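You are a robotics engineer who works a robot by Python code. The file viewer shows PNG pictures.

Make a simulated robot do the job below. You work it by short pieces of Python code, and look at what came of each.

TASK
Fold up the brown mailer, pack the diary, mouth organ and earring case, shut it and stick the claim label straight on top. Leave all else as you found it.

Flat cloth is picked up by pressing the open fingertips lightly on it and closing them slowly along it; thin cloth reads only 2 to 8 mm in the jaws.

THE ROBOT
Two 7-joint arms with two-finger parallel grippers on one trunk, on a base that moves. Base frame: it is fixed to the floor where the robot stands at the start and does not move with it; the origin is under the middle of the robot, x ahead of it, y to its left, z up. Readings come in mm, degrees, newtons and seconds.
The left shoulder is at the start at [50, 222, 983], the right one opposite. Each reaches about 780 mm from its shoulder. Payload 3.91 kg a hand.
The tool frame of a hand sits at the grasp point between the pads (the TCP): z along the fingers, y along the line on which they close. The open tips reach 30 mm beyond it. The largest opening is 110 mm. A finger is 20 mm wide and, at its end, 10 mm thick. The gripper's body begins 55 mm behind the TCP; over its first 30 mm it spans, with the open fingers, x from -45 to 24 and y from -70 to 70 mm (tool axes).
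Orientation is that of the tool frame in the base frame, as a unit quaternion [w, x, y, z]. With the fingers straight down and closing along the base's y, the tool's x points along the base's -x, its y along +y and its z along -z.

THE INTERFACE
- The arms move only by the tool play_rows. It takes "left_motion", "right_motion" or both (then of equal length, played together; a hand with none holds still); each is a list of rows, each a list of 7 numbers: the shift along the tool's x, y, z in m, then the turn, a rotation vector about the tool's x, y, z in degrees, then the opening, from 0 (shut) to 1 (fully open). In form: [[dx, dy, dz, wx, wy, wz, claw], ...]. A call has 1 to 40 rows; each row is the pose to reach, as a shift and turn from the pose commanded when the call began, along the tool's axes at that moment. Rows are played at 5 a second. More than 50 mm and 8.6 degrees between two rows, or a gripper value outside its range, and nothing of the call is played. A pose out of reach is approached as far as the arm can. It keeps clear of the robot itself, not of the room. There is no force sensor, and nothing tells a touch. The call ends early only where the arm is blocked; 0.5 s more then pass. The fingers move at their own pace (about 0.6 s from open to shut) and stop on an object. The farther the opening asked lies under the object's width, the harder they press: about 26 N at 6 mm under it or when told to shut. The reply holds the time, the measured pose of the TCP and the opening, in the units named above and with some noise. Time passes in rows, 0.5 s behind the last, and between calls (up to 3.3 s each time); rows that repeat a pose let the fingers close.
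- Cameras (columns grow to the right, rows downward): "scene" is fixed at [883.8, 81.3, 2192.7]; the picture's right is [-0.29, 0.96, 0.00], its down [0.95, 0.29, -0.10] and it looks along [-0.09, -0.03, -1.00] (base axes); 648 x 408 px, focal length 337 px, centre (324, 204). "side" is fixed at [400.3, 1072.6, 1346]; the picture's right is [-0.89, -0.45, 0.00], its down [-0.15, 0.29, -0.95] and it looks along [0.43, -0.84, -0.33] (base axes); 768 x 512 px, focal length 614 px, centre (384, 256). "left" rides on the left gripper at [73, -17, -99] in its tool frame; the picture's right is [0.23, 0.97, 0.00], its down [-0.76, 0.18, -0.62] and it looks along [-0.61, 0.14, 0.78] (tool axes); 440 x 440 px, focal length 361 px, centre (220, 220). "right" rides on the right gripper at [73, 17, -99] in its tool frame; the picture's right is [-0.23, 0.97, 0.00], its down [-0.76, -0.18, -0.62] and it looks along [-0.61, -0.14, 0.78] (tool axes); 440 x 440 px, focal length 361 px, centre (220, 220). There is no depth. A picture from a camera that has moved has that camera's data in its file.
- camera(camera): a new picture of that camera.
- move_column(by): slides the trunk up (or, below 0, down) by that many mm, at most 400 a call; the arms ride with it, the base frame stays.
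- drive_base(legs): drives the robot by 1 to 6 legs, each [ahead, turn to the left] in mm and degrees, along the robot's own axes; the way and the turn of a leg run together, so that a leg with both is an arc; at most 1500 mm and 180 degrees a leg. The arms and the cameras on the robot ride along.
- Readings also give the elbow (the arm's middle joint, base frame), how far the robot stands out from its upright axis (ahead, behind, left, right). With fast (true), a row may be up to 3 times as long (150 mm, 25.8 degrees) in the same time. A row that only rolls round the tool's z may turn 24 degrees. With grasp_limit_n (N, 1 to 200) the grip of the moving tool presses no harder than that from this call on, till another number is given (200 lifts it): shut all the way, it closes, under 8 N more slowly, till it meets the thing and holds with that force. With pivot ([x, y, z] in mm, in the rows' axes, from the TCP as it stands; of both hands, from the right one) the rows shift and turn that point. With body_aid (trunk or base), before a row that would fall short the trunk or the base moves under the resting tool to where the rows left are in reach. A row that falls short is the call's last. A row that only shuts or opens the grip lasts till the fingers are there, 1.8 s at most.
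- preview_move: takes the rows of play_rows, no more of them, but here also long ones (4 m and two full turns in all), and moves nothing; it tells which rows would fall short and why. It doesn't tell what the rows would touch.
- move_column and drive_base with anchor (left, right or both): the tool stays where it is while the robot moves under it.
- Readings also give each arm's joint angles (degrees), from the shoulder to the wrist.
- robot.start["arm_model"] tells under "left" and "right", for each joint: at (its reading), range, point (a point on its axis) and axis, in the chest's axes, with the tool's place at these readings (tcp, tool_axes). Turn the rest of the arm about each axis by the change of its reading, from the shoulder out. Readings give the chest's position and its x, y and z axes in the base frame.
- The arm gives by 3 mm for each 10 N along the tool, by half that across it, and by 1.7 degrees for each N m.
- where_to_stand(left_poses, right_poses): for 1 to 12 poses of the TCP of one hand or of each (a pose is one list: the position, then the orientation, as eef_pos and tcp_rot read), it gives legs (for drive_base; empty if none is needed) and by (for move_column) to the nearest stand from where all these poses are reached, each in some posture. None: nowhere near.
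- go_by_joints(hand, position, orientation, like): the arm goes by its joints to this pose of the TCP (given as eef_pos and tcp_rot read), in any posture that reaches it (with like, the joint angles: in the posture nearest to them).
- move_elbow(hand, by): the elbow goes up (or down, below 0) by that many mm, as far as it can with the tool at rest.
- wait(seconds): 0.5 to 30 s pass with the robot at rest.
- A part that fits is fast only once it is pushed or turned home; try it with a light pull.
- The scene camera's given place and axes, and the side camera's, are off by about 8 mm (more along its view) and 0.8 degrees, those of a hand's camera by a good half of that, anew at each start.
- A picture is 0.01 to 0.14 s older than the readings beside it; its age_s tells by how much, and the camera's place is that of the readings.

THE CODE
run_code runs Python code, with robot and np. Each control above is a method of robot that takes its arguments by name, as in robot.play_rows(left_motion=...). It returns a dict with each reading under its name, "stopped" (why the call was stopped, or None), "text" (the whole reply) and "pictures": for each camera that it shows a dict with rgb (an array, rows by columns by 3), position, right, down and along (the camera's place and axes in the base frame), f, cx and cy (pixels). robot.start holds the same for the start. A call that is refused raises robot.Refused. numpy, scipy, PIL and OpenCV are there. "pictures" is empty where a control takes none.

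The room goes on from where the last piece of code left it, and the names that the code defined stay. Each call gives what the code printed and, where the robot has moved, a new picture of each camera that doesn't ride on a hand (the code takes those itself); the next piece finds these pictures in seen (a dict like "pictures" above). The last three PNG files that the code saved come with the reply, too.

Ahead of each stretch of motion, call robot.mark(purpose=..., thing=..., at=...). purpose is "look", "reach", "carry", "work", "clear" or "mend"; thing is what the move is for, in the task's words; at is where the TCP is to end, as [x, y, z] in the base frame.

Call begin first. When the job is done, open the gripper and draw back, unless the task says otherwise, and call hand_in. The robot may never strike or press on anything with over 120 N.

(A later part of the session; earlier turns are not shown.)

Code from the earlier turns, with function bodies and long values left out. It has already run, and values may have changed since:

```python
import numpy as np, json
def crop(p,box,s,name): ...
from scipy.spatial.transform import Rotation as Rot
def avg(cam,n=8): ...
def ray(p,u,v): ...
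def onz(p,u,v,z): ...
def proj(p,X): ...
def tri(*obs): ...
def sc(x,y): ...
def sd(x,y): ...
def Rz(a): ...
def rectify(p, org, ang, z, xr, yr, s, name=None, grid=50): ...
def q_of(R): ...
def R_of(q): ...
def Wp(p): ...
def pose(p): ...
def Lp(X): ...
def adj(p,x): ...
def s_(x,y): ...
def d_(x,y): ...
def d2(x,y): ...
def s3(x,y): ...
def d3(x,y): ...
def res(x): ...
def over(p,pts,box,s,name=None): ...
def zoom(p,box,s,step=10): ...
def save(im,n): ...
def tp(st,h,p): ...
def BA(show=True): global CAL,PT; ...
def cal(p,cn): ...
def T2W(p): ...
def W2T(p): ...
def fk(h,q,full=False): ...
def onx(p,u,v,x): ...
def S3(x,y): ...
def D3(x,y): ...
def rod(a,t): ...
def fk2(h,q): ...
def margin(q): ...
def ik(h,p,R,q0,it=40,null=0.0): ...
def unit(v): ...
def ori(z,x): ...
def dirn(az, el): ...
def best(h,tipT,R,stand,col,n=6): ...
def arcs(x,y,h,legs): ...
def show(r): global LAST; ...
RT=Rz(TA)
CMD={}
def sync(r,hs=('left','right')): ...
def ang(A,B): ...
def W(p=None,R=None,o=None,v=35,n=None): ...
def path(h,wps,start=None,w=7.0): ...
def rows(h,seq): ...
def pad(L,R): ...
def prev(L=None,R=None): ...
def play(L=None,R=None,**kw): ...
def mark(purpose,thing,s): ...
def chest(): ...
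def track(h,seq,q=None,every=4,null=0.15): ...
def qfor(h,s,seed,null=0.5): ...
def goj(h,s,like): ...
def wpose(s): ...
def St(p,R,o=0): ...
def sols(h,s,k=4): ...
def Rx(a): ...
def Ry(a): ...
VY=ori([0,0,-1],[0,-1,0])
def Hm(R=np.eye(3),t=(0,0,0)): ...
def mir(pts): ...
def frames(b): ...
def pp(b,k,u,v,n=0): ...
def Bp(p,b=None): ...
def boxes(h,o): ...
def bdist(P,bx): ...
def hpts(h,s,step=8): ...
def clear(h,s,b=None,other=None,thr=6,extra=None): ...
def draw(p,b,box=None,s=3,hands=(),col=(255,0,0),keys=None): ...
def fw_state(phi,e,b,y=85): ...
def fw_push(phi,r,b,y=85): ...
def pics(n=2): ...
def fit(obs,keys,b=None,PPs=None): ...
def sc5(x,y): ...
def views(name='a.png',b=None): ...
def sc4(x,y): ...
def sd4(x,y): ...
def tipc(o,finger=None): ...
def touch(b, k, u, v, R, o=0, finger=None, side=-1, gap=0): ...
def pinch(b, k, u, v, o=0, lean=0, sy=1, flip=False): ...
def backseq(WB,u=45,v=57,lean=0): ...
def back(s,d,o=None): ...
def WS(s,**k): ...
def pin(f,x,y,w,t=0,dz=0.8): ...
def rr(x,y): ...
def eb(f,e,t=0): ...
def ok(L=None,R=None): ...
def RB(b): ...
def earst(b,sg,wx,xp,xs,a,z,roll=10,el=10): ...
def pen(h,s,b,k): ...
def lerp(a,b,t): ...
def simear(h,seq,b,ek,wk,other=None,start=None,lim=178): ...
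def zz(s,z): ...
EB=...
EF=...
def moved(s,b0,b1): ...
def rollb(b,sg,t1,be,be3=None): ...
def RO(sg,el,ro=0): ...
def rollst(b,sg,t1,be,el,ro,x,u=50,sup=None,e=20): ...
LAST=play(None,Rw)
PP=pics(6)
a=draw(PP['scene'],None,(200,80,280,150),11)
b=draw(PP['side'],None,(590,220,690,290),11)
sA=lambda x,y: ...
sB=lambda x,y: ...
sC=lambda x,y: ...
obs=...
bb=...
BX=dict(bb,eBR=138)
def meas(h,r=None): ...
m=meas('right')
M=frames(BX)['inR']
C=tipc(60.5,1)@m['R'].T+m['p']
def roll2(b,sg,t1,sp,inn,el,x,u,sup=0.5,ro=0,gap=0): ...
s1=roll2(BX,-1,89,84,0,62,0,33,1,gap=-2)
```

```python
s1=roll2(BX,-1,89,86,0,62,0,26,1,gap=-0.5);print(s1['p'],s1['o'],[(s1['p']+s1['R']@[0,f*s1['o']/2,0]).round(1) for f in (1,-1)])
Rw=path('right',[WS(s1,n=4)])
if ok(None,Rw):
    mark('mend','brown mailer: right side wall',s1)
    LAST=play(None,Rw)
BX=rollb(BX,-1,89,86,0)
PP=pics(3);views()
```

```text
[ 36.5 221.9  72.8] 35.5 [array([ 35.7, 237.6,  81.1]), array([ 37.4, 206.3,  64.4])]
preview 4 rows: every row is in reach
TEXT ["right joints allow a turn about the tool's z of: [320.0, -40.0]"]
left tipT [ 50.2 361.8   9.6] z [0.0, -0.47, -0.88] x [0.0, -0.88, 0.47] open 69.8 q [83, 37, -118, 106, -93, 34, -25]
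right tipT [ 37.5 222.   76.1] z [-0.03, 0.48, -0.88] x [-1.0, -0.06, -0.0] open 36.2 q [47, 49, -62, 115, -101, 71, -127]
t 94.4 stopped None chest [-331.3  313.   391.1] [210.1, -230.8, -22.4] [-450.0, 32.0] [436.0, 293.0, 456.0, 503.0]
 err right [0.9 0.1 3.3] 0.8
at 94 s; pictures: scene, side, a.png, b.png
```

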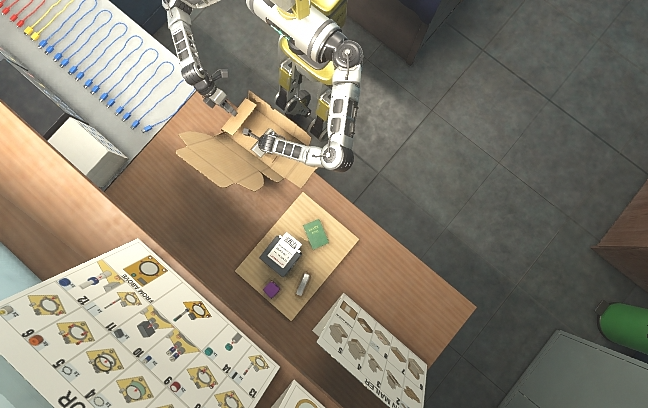

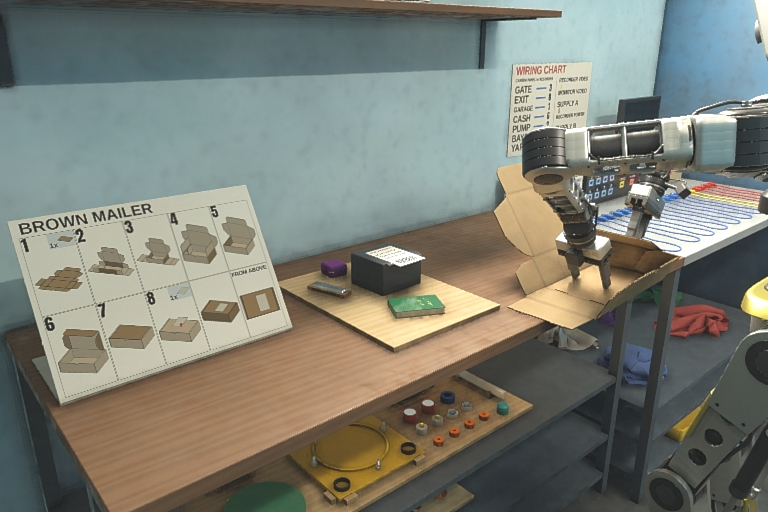

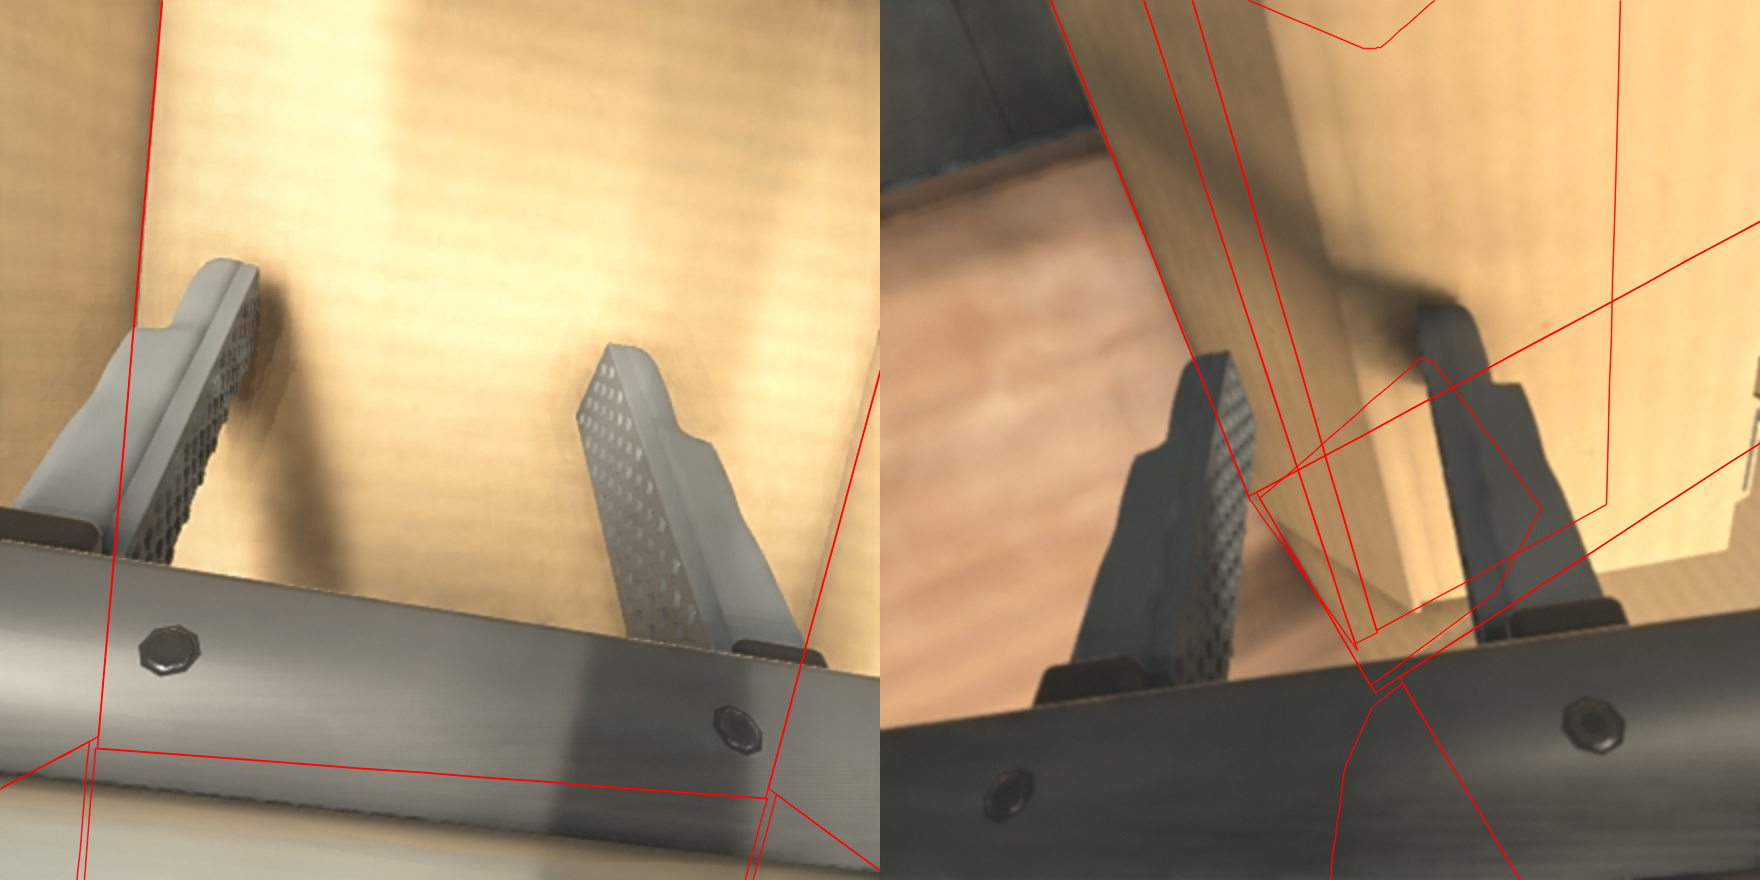

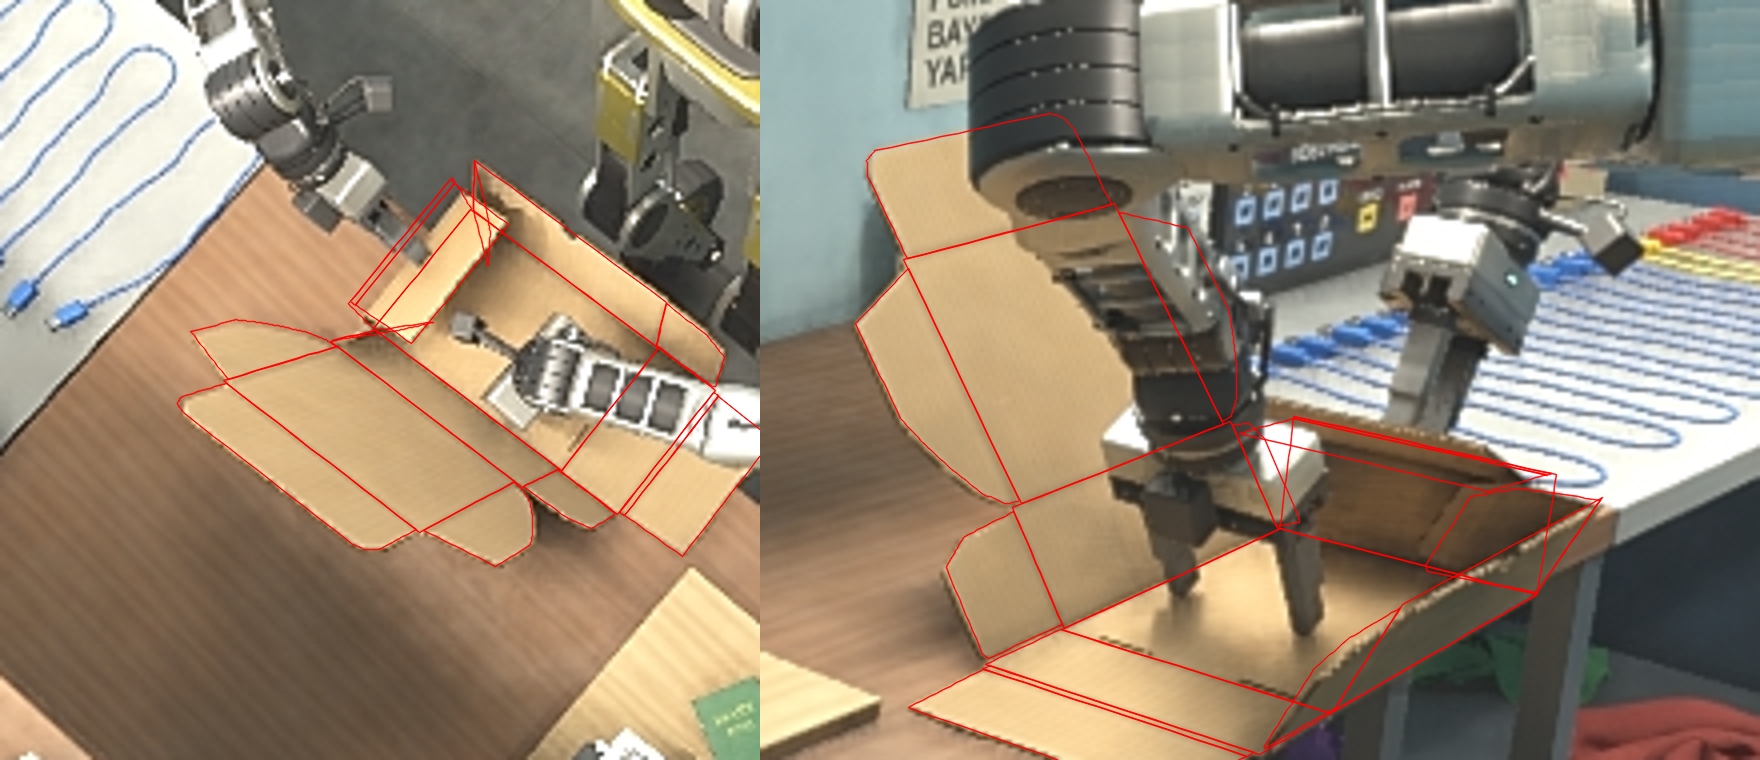

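```python
PP=pics(6)
save(draw(PP['scene'],None,(200,80,280,150),11),'a.png');save(draw(PP['side'],None,(590,220,690,290),11),'b.png');save(draw(PP['right'],None,(120,0,440,360),3),'c.png')
```

```text
at 94 s; pictures: a.png, b.png, c.png
```

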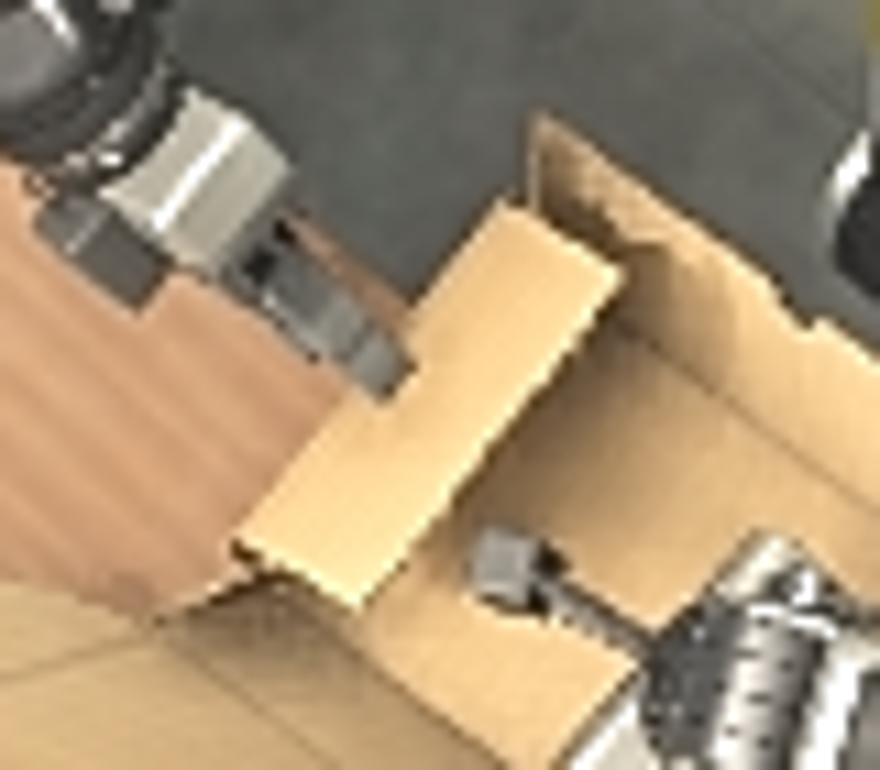

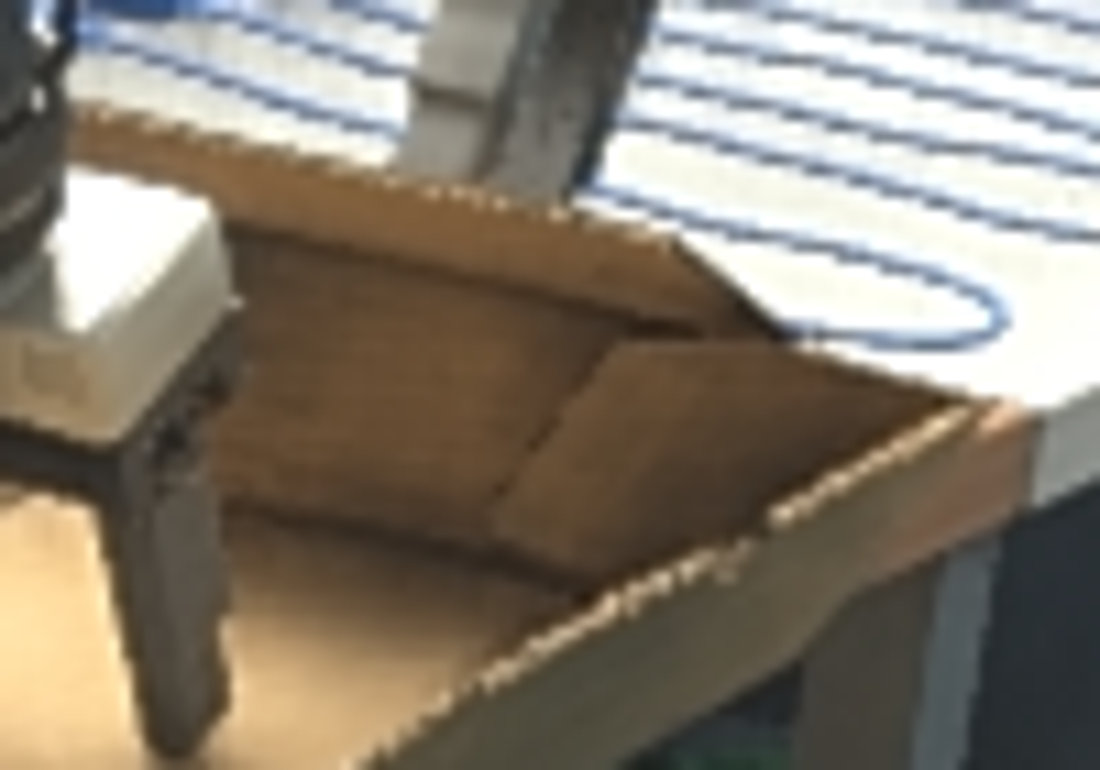

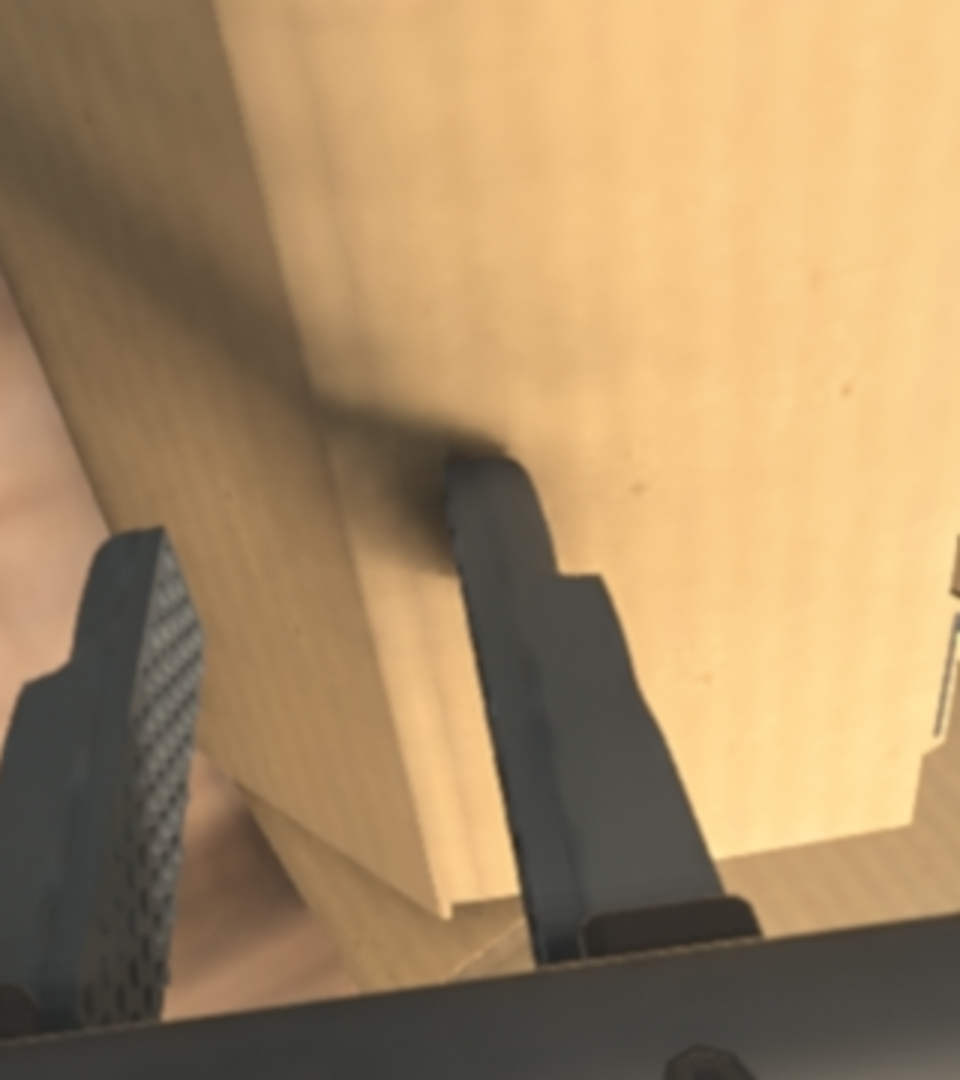

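```python
obs=[('right','outR',75,82.5,*sC(448,918)),('right','inR',73.5,76.5,*sC(912,823)),('right','inR',76,60.5,*sC(942,745)),
('scene','inR',73.5,-76.5,*sA(625,275)),('scene','inR',73.5,76.5,*sA(358,612)),('scene','outR',75,-82.5,*sA(502,198)),('scene','outR',75,82.5,*sA(235,542)),('side','inR',73.5,-76.5,*sB(678,240))]
bb=fit(obs,['outR','spR','inR'],dict(BX,outR=100,spR=50,inR=0))
bb=fit([('side','eFR',77,-58,*sB(618,345)),('side','eFR',77,-6,*sB(492,528)),('scene','front',75,123.5,*sA(530,108))],['eFR','front'],bb)
BX=dict(bb,eBR=115)
save(draw(PP['scene'],BX,(200,80,280,150),11),'a.png');save(draw(PP['side'],BX,(590,220,690,290),11),'b.png');save(draw(PP['right'],BX,(120,0,440,360),3),'c.png')
m=meas('right');M=frames(BX)['inR'];C=tipc(36.2,1)@m['R'].T+m['p'];print(((C-M[:3,3])@M[:3,:3]).round(1)[:4])
```

```text
{'outR': 104.3, 'spR': 46.4, 'inR': -0.1} res [-0.7 -2.3 -0.6 -0.5 -0.8  1.2  0.7 -0.3  0.3 -0.6  1.5 -0.5 -0.1 -0.1  0.1 -0.5]
{'eFR': 132.9, 'front': 66.6} res [-0.  -0.3  0.1  0.2  0.4  0.3]
[[  6.4  10.9  -3.1]
 [ 12.9  10.8  -2.5]
 [ 14.9  10.8  -5.5]
 [ 15.5  10.8 -14.5]]
at 94 s; pictures: a.png, b.png, c.png
```

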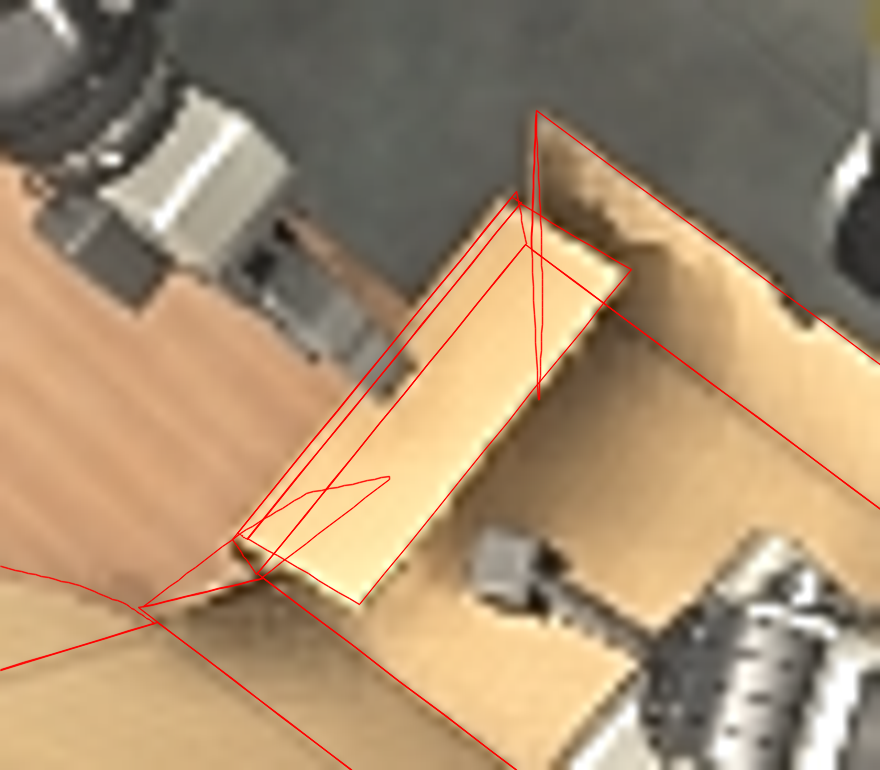

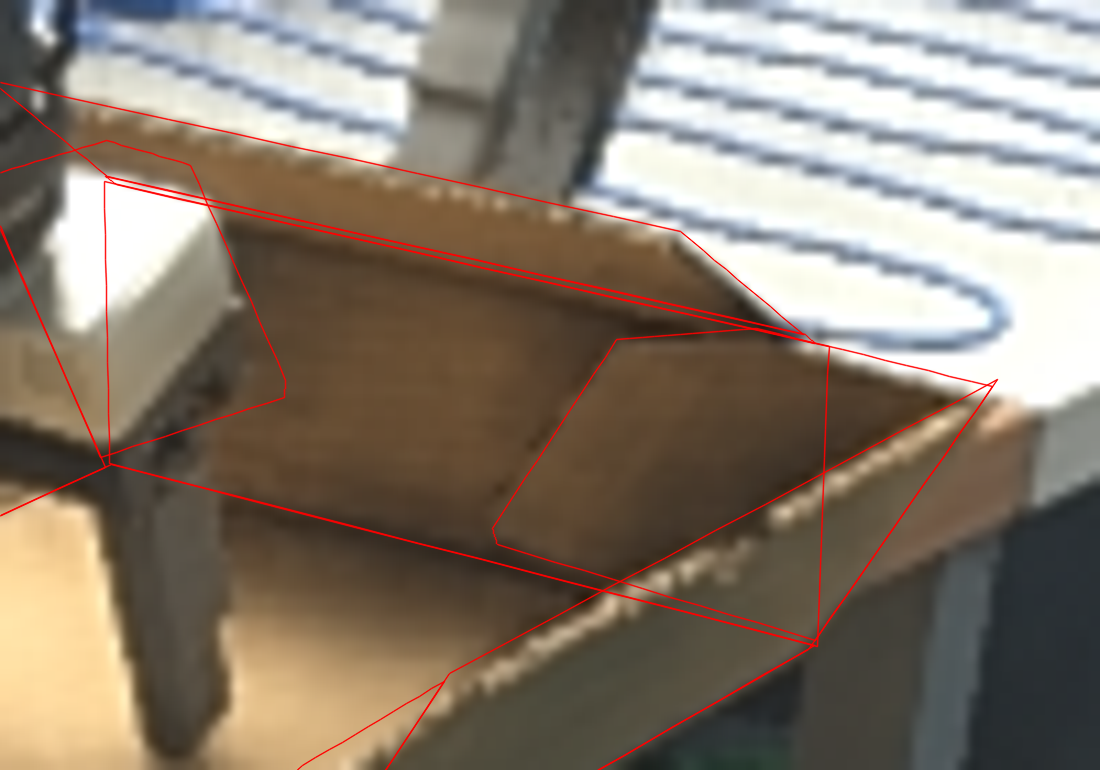

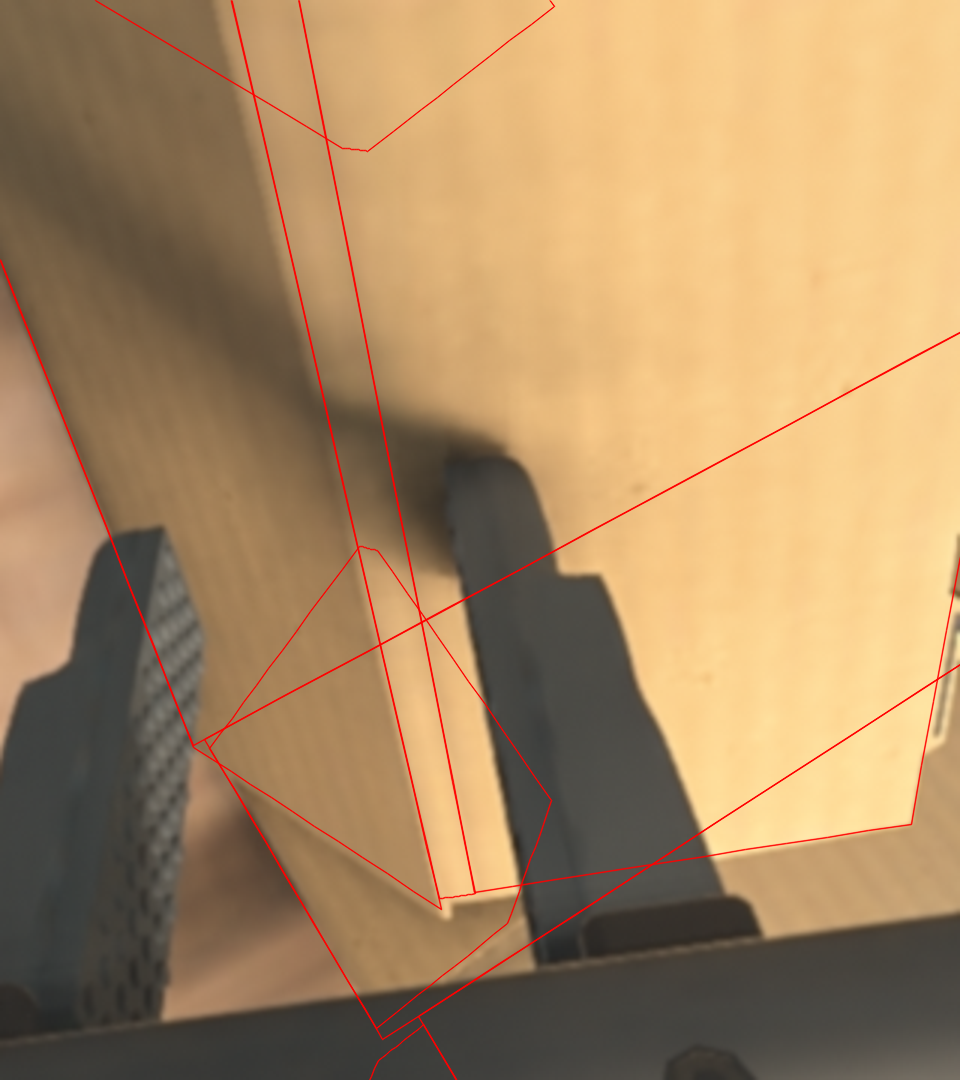

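```python
print(EB,EF)
B2=dict(BX,outR=65,spR=42,inR=0,eFR=98,eBR=95,front=69)
VP=ori([0,0,-1],[0,1,0])
def earpress(b,sg,R,u=62,dz=0):
    S='L' if sg>0 else 'R';v=70-(u-52)*12/25
    A=pp(b,'eF'+S,u,sg*v);B_=pp(b,'eB'+S,u,-sg*v)
    return A,B_
for fr,bk in((69,57.5),(76,68),(83,79),(90,90)):
    print(earpress(dict(B2,front=fr,back=bk),-1,VP))
for lean in (0,10,20):
  for nm,Rr in (('camIn',VP),('camOut',VY)):
    s=St([38,221,92],RB(BX)@Rx(lean)@Rr,110)
    print(lean,nm,s['R'][:,2],clear('right',s,B2,CMD['left'],thr=10))
    s=St([36,221,69],RB(BX)@Rx(lean)@Rr,32)
    print('   ',clear('right',s,dict(B2,front=90,back=90),CMD['left'],thr=10))
```

```text
[(142, 142, 80, 54, 10), (140, 140, 50, 50, 10), (92, 116, 44, 49, 8), (67, 119, 26, 49, 6), (56, 120, 2, 49, 6), (54, 114, -21, 49, 6), (62, 101, -28, 50, 8), (76, 96, -28, 50, 9), (86, 93, -28, 50, 10)] [(151, 151, 78, 42, 15), (148, 148, 50, 39, 15), (100, 126, 42, 42, 12), (68, 136, 24, 46, 8), (58, 138, 2, 48, 6), (55, 128, -21, 49, 6), (60, 102, -28, 50, 6), (74, 93, -28, 50, 5), (84, 90, -28, 50, 4)]
(array([-11.4, 218.4,  86.5]), array([101.6, 221.3,  91.8]))
(array([ -1.6, 218.9,  81.7]), array([ 85.8, 220.5,  87.2]))
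(array([  7.6, 219.4,  75.8]), array([ 70.5, 219.6,  79.4]))
(array([ 16. , 219.9,  68.8]), array([ 57. , 218.9,  68.8]))
0 camIn [ 0.  0. -1.] tip-/eFR:5 tip+/eBR:-0 fin+/inR:7 fin-/inR:7
    tip-/eFR:-1 tip+/eBR:-1 fin+/inR:7 fin-/inR:7 body/inR:6 motor/inR:7 cam/O.cam:16
0 camOut [ 0.  0. -1.] tip+/eFR:5 tip-/eBR:-0 fin+/inR:7 fin-/inR:7
    tip+/eFR:-1 tip-/eBR:-1 fin+/inR:7 fin-/inR:7 body/inR:6
10 camIn [-0.   0.2 -1. ] tip-/eFR:4 tip+/eBR:-1 fin+/inR:-3 fin-/inR:-3
    tip-/eFR:-1 tip+/eBR:-2 fin+/inR:-5 fin-/inR:-5 body/inR:4
10 camOut [-0.   0.2 -1. ] tip+/eFR:4 tip-/eBR:-1 fin+/inR:-3 fin-/inR:-3
    tip+/eFR:-1 tip-/eBR:-2 fin+/inR:-5 fin-/inR:-5 body/inR:4
20 camIn [-0.   0.3 -0.9] tip-/eFR:4 tip+/eBR:-1 fin+/inR:-7 fin-/inR:-7
    tip-/eFR:-1 tip+/eBR:-2 fin+/inR:-6 fin-/inR:-7 body/inR:4
20 camOut [-0.   0.3 -0.9] tip+/eFR:4 tip-/eBR:-1 fin+/inR:-7 fin-/inR:-7
    tip+/eFR:-1 tip-/eBR:-2 fin+/inR:-7 fin-/inR:-6 body/inR:4
at 94 s; pictures: none, as the robot has not moved
```

```python
R0_=CMD['right']['R']
for nm,Rr,sgn in (('camIn',VP,1),('camOut',VY,-1)):
    Rf=RB(BX)@Rx(-3)@Rr
    def mid(a): return Rot.from_rotvec(a*Rot.from_matrix(Rf@R0_.T).as_rotvec()).as_matrix()@R0_
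    wps=[W([38,188,100],R0_,20,v=25),W([40,165,150],mid(0.25),20,v=30),W([42,190,178],mid(0.6),60),W([44,224,160],mid(0.93),105),W([45,224,118],Rf,108,v=25)]
    Rw=path('right',wps,w=8);print(nm,len(Rw),ok(None,Rw));track('right',Rw)
    for s in Rw: print('  ',s['p'],round(s['o']),clear('right',s,B2,CMD['left'],thr=8))
```

```text
preview 18 rows: every row is in reach
camIn 18 True
  right 3 [  53.   58.  -60.  121.  -94.   75. -118.] m 23 e 0.0
  right 7 [ 62.  56. -63. 125. -97.  83. -88.] m 19 e 0.0
  right 11 [ 76.  43. -74. 123. -99.  94. -43.] m 21 e 0.0
  right 15 [ 85.  33. -87. 115. -95.  93. -17.] m 22 e 0.0
  right 17 [ 84.  31. -94. 112. -98.  88. -12.] m 27 e 0.0
   [ 37.3 202.5  85.8] 28 tip-/outR:5 tip-/spR:0 tip-/inR:-3 fin+/inR:-7
   [ 38. 188. 100.] 20 tip+/inR:-4 tip-/inR:6 fin+/inR:0
   [ 38.7 177.2 117.3] 20 tip+/inR:0
   [ 39.  172.9 126.6] 20 tip+/inR:5
   [ 39.4 168.6 135.9] 20 
   [ 39.7 166.8 142.9] 20 
   [ 40. 165. 150.] 20 
   [ 40.5 167.6 160. ] 30 
   [ 41.  173.9 169. ] 40 
   [ 41.5 182.  175.5] 50 
   [ 42. 190. 178.] 60 
   [ 42.5 199.4 176.7] 71 
   [ 42.8 205.  174.8] 77 
   [ 43.  210.6 173. ] 82 
   [ 43.5 220.  167.3] 94 
   [ 44. 224. 160.] 105 
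   [ 44.5 224.  143.6] 106 
   [ 45. 224. 118.] 108 
preview 18 rows: right hand would fall short: row 12, 13, 14, 15, 16, 17, 18 (row 12: joint 7 at its end (1 is at the shoulder); short by 3.0 mm and 2.0 degrees; another posture of the arm reaches the last pose; with body_aid the robot looks for a place from which the rows are in reach)
camOut 18 False
  right 3 [  55.   56.  -61.  117.  -90.   79. -138.] m 27 e 0.0
  right 7 [  66.   52.  -66.  115.  -86.   89. -154.] m 18 e 0.0
  right 11 [  80.   40.  -77.  113.  -87.   95. -172.] m 0 e 4.3
  right 12 [  82.   39.  -80.  113.  -88.   94. -172.] m 0 e 13.3
  right 13 [  83.   37.  -82.  113.  -88.   94. -172.] m 0 e 22.3
  right 14 [  86.   34.  -86.  112.  -90.   93. -172.] m 0 e 38.8
  right 15 [  88.   32.  -90.  112.  -91.   91. -172.] m 0 e 51.8
  right 16 [  90.   31.  -96.  113.  -92.   87. -172.] m 0 e 60.8
  right 17 [  93.   30. -104.  112.  -93.   81. -172.] m 0 e 65.7
   [ 37.3 202.5  85.8] 28 tip-/outR:5 tip-/spR:0 tip-/inR:-3 fin+/inR:-7
   [ 38. 188. 100.] 20 tip+/inR:-4 tip-/inR:6 fin+/inR:0
   [ 38.7 177.2 117.3] 20 tip+/inR:0
   [ 39.  172.9 126.6] 20 tip+/inR:5
   [ 39.4 168.6 135.9] 20 
   [ 39.7 166.8 142.9] 20 
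   [ 40. 165. 150.] 20 
   [ 40.5 167.6 160. ] 30 
   [ 41.  173.9 169. ] 40 
   [ 41.5 182.  175.5] 50 
   [ 42. 190. 178.] 60 
   [ 42.5 199.4 176.7] 71 
   [ 42.8 205.  174.8] 77 
   [ 43.  210.6 173. ] 82 
   [ 43.5 220.  167.3] 94 
   [ 44. 224. 160.] 105 
   [ 44.5 224.  143.6] 106 
   [ 45. 224. 118.] 108
at 94 s; pictures: scene, side
```

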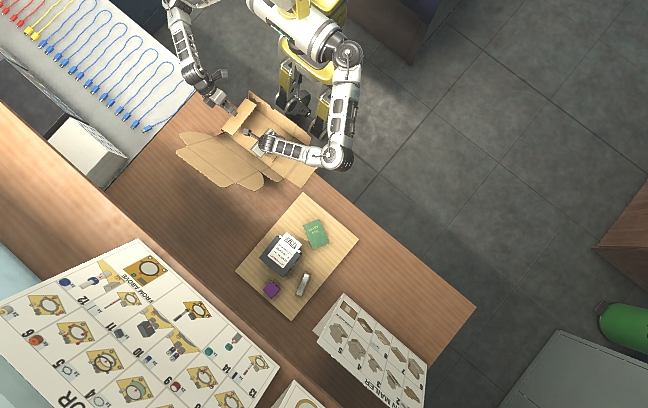

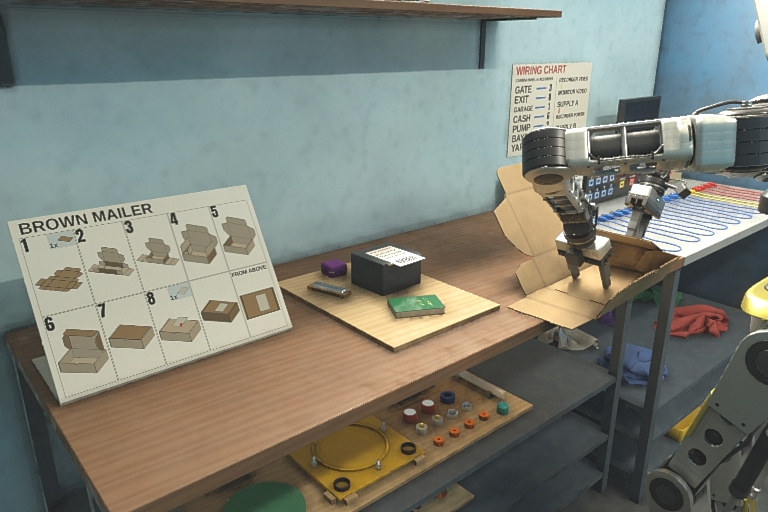

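```python
Rf=RB(BX)@Rx(-3)@VP
def mid(a): return Rot.from_rotvec(a*Rot.from_matrix(Rf@R0_.T).as_rotvec()).as_matrix()@R0_
wps=[W([38,186,100],R0_,20,v=25),W([40,165,150],mid(0.25),20,v=30),W([42,190,178],mid(0.6),60),W([44,228,160],mid(0.95),105),W([45,230,142],Rf,108,v=25)]
Rw=path('right',wps,w=8)
if ok(None,Rw):
    mark('reach','brown mailer: right ears',Rw[-1])
    LAST=play(None,Rw)
BX=dict(B2)
PP=pics(3);views()
```

```text
preview 19 rows: every row is in reach
TEXT ["right joints allow a turn about the tool's z of: [190.0, -160.0]"]
left tipT [ 50.2 361.8   9.6] z [0.0, -0.47, -0.88] x [0.0, -0.88, 0.47] open 69.8 q [83, 37, -118, 105, -93, 34, -24]
right tipT [ 44.2 229.7 142.2] z [0.0, -0.05, -1.0] x [-0.06, 1.0, -0.05] open 107.4 q [76, 30, -80, 112, -101, 100, -12]
t 98.6 stopped None chest [-330.7  313.6  392.4] [210.1, -230.8, -22.4] [-450.0, 32.0] [444.0, 293.0, 456.0, 413.0]
 err right [-0.8 -0.3  0.2] 0.3
at 99 s; pictures: scene, side, a.png, b.png
```

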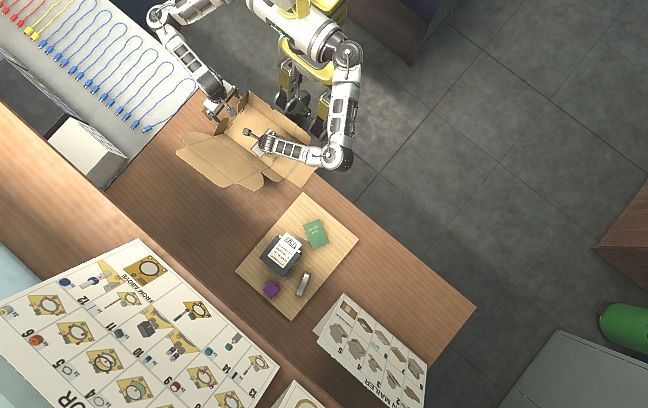

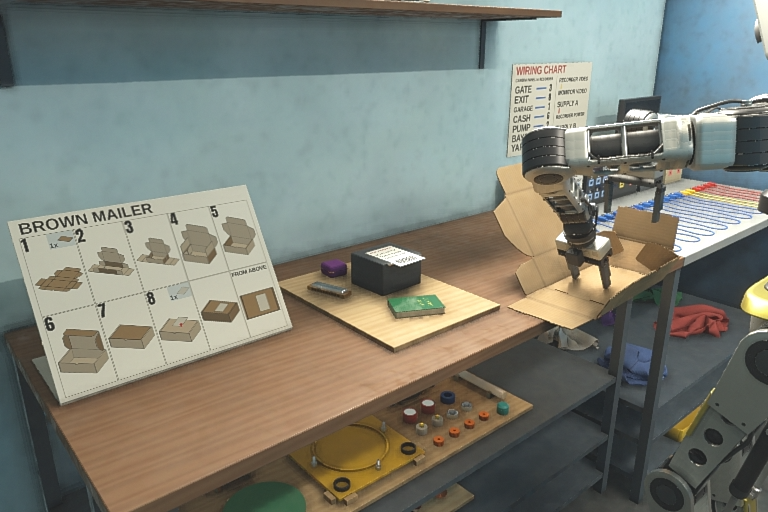

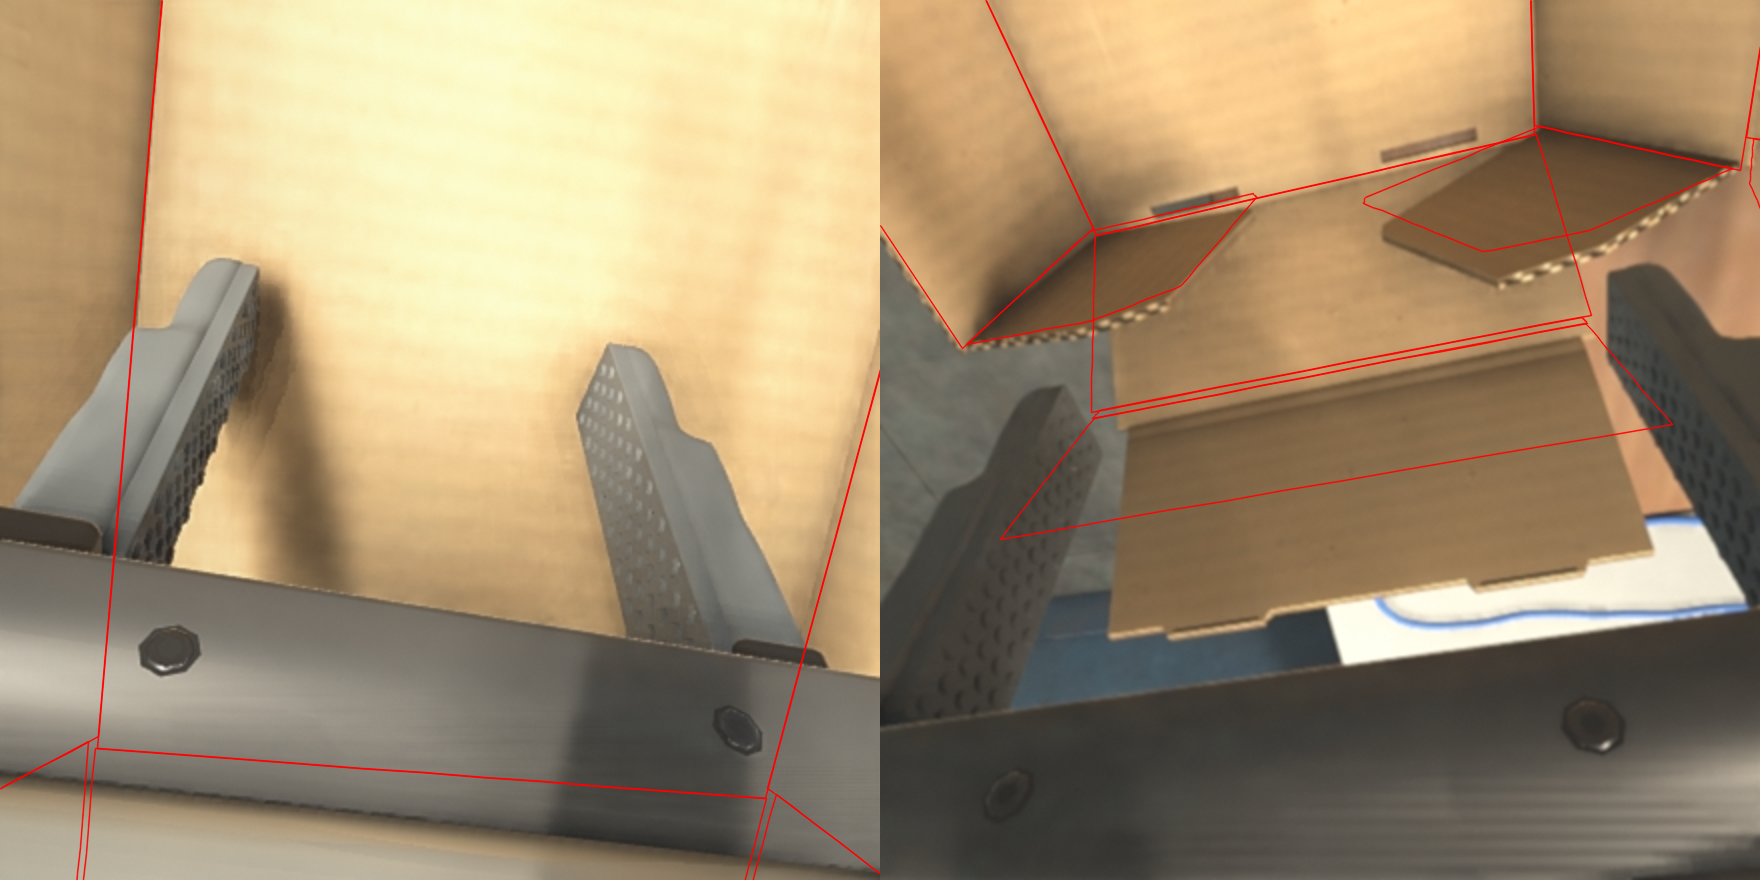

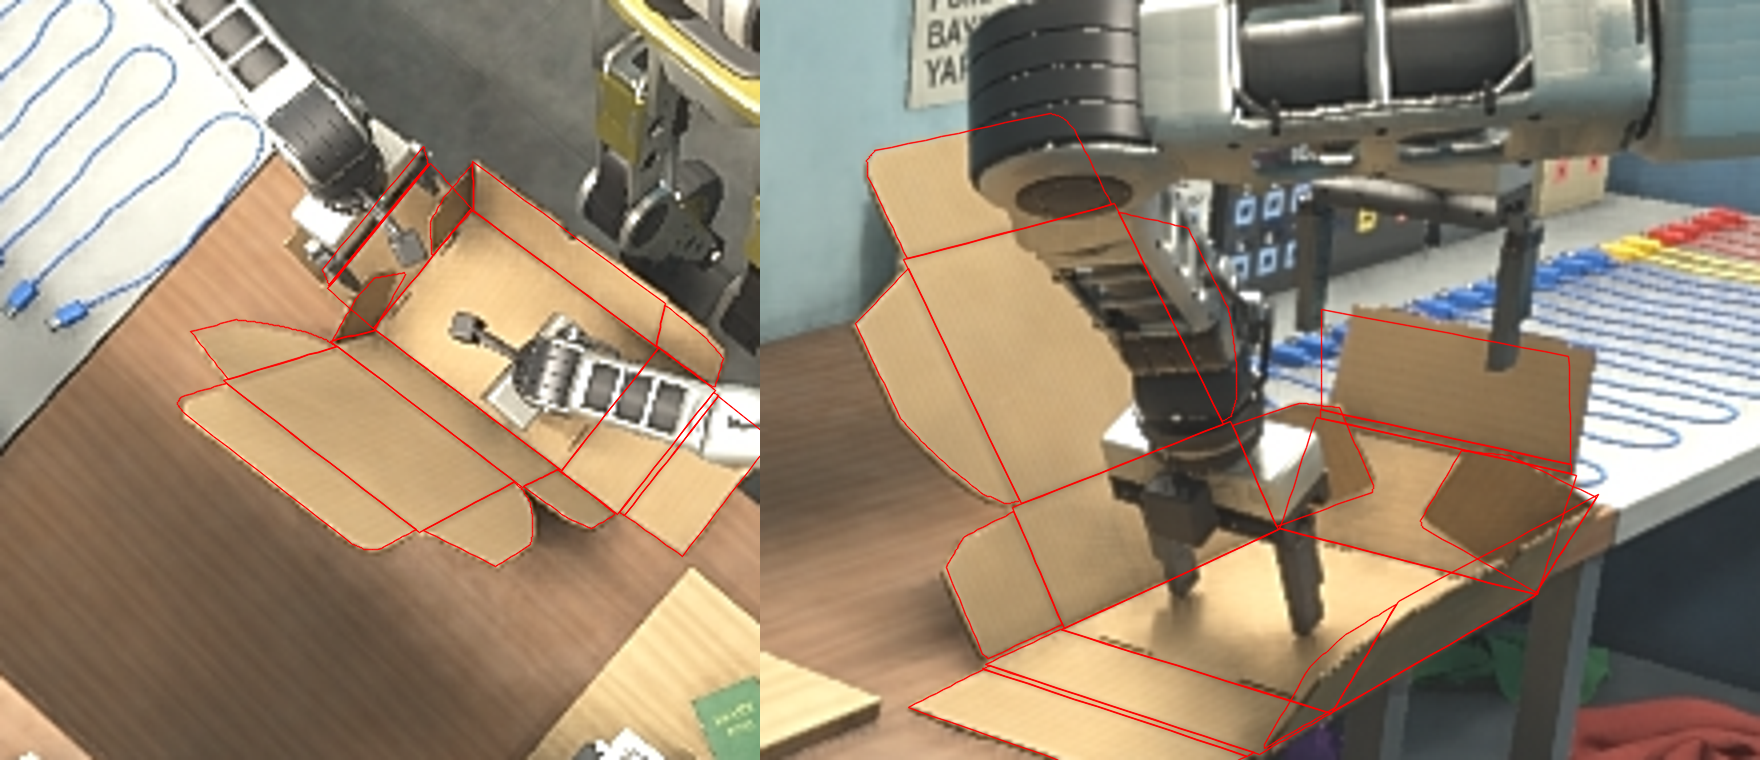

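```python
obs=[('right','eBR',77,58,*rr(1500,287)),('right','eBR',77,6,*rr(1383,238)),('right','eFR',77,-58,*rr(1170,303)),('right','eFR',77,-6,*rr(1250,212)),('right','front',75,123.5,*rr(962,348)),('right','back',75,-123.5,*rr(1740,166)),
('right','outR',75,-82.5,*rr(1116,428)),('right','outR',75,82.5,*rr(1585,337)),('right','inR',73.5,-76.5,*rr(1110,636)),('right','inR',73.5,76.5,*rr(1653,552))]
BX=fit(obs,['eBR','eFR','front','back','outR','spR'])
save(draw(PP['right'],BX,None,3),'a.png')
for fr,bk in((BX['front'],BX['back']),(76,68),(83,79),(90,90)):
    print([(RB(BX).T@(a-Bp([0,0,0]))).round(1) for a in earpress(dict(BX,front=fr,back=bk),-1,VP,u=66)])
```

```text
{'eBR': 86.4, 'eFR': 95.3, 'front': 66.2, 'back': 55.1, 'outR': 50.8, 'spR': 28.0} res [ 0.3  0.4 -1.9 -0.   0.2 -0.3  1.2 -0.3 -1.8 -0.1  1.4  0.2 -0.3 -0.3 -0.8  0.4 -2.3 -0.2 -3.3  1.2]
[array([ -47.5, -117.4,   84.4]), array([  64.2, -127.6,   89.6])]
[array([ -33.5, -117.4,   77.3]), array([  44.6, -127.6,   83.3])]
[array([ -24.5, -117.4,   70.8]), array([  29.4, -127.6,   74.7])]
[array([ -16.3, -117.4,   63.3]), array([  16.1, -127.6,   63.3])]
at 99 s; pictures: a.png
```

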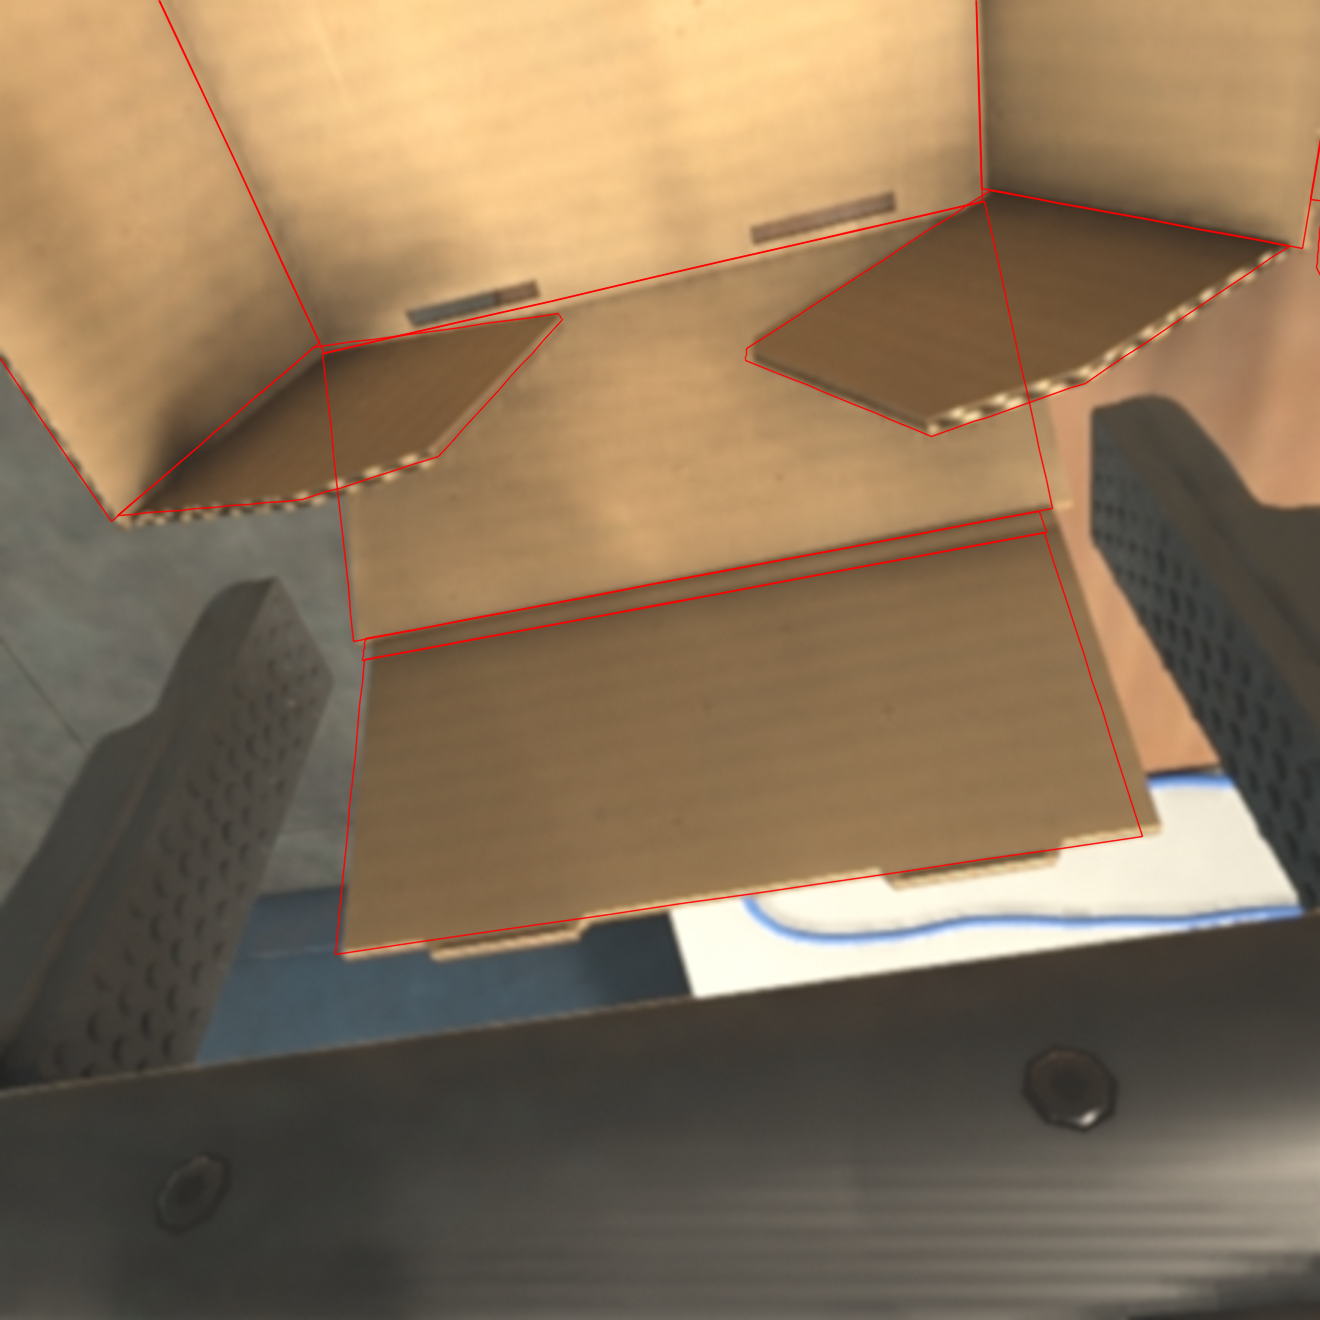

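```python
RE=RB(BX)@Rz(-7)@VP
def epst(th,dz,b=None):
    b=b or BX
    A,B_=earpress(dict(b,front=max(th,BX0f),back=th),-1,VP,u=62)
    off=np.interp(th,[55,70,90],[4,5.5,7.5]);c=(A+B_)/2;c[2]=B_[2]+dz
    return St(c,RE,min(110,abs((B_-A)@RE[:,1])-2*off))
BX0f=BX['front']
ks=[epst(55,12),epst(55,0.5),epst(61,-2.5),epst(67,-3.5),epst(74,-4.5),epst(80,-5)]
for s in ks: print(s['p'],round(s['o']),clear('right',s,None,CMD['left']))
Rw=path('right',[WS(ks[0],v=25)]+[WS(s,n=2 if i==0 else 1) for i,s in enumerate(ks[1:])])
if ok(None,Rw):
    mark('work','brown mailer: right ears, front and back walls',Rw[-1])
    LAST=play(None,Rw)
BX=dict(BX,front=80,back=80)
PP=pics(3);views()
```

```text
[ 45.4 213.8 104.5] 110 
[ 45.4 213.8  93. ] 110 
[ 40.8 213.6  88.1] 103 
[ 36.9 213.4  84.3] 91 
[ 36.9 213.4  78.8] 70 
[ 36.9 213.4  73.6] 53 
preview 8 rows: every row is in reach
TEXT ["right joints allow a turn about the tool's z of: [190.0, -160.0]"]
left tipT [ 50.1 361.7   9.6] z [0.0, -0.47, -0.88] x [0.0, -0.88, 0.47] open 69.8 q [82, 37, -118, 105, -93, 34, -25]
right tipT [ 38.1 213.6  81.9] z [0.0, 0.01, -1.0] x [0.06, 1.0, 0.01] open 50.1 q [68, 36, -83, 114, -109, 91, -9]
t 100.7 stopped None chest [-331.4  313.4  391.4] [210.1, -230.8, -22.4] [-450.0, 32.0] [436.0, 293.0, 456.0, 440.0]
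 err right [1.1 0.3 8.3] 0.9
at 101 s; pictures: scene, side, a.png, b.png
```

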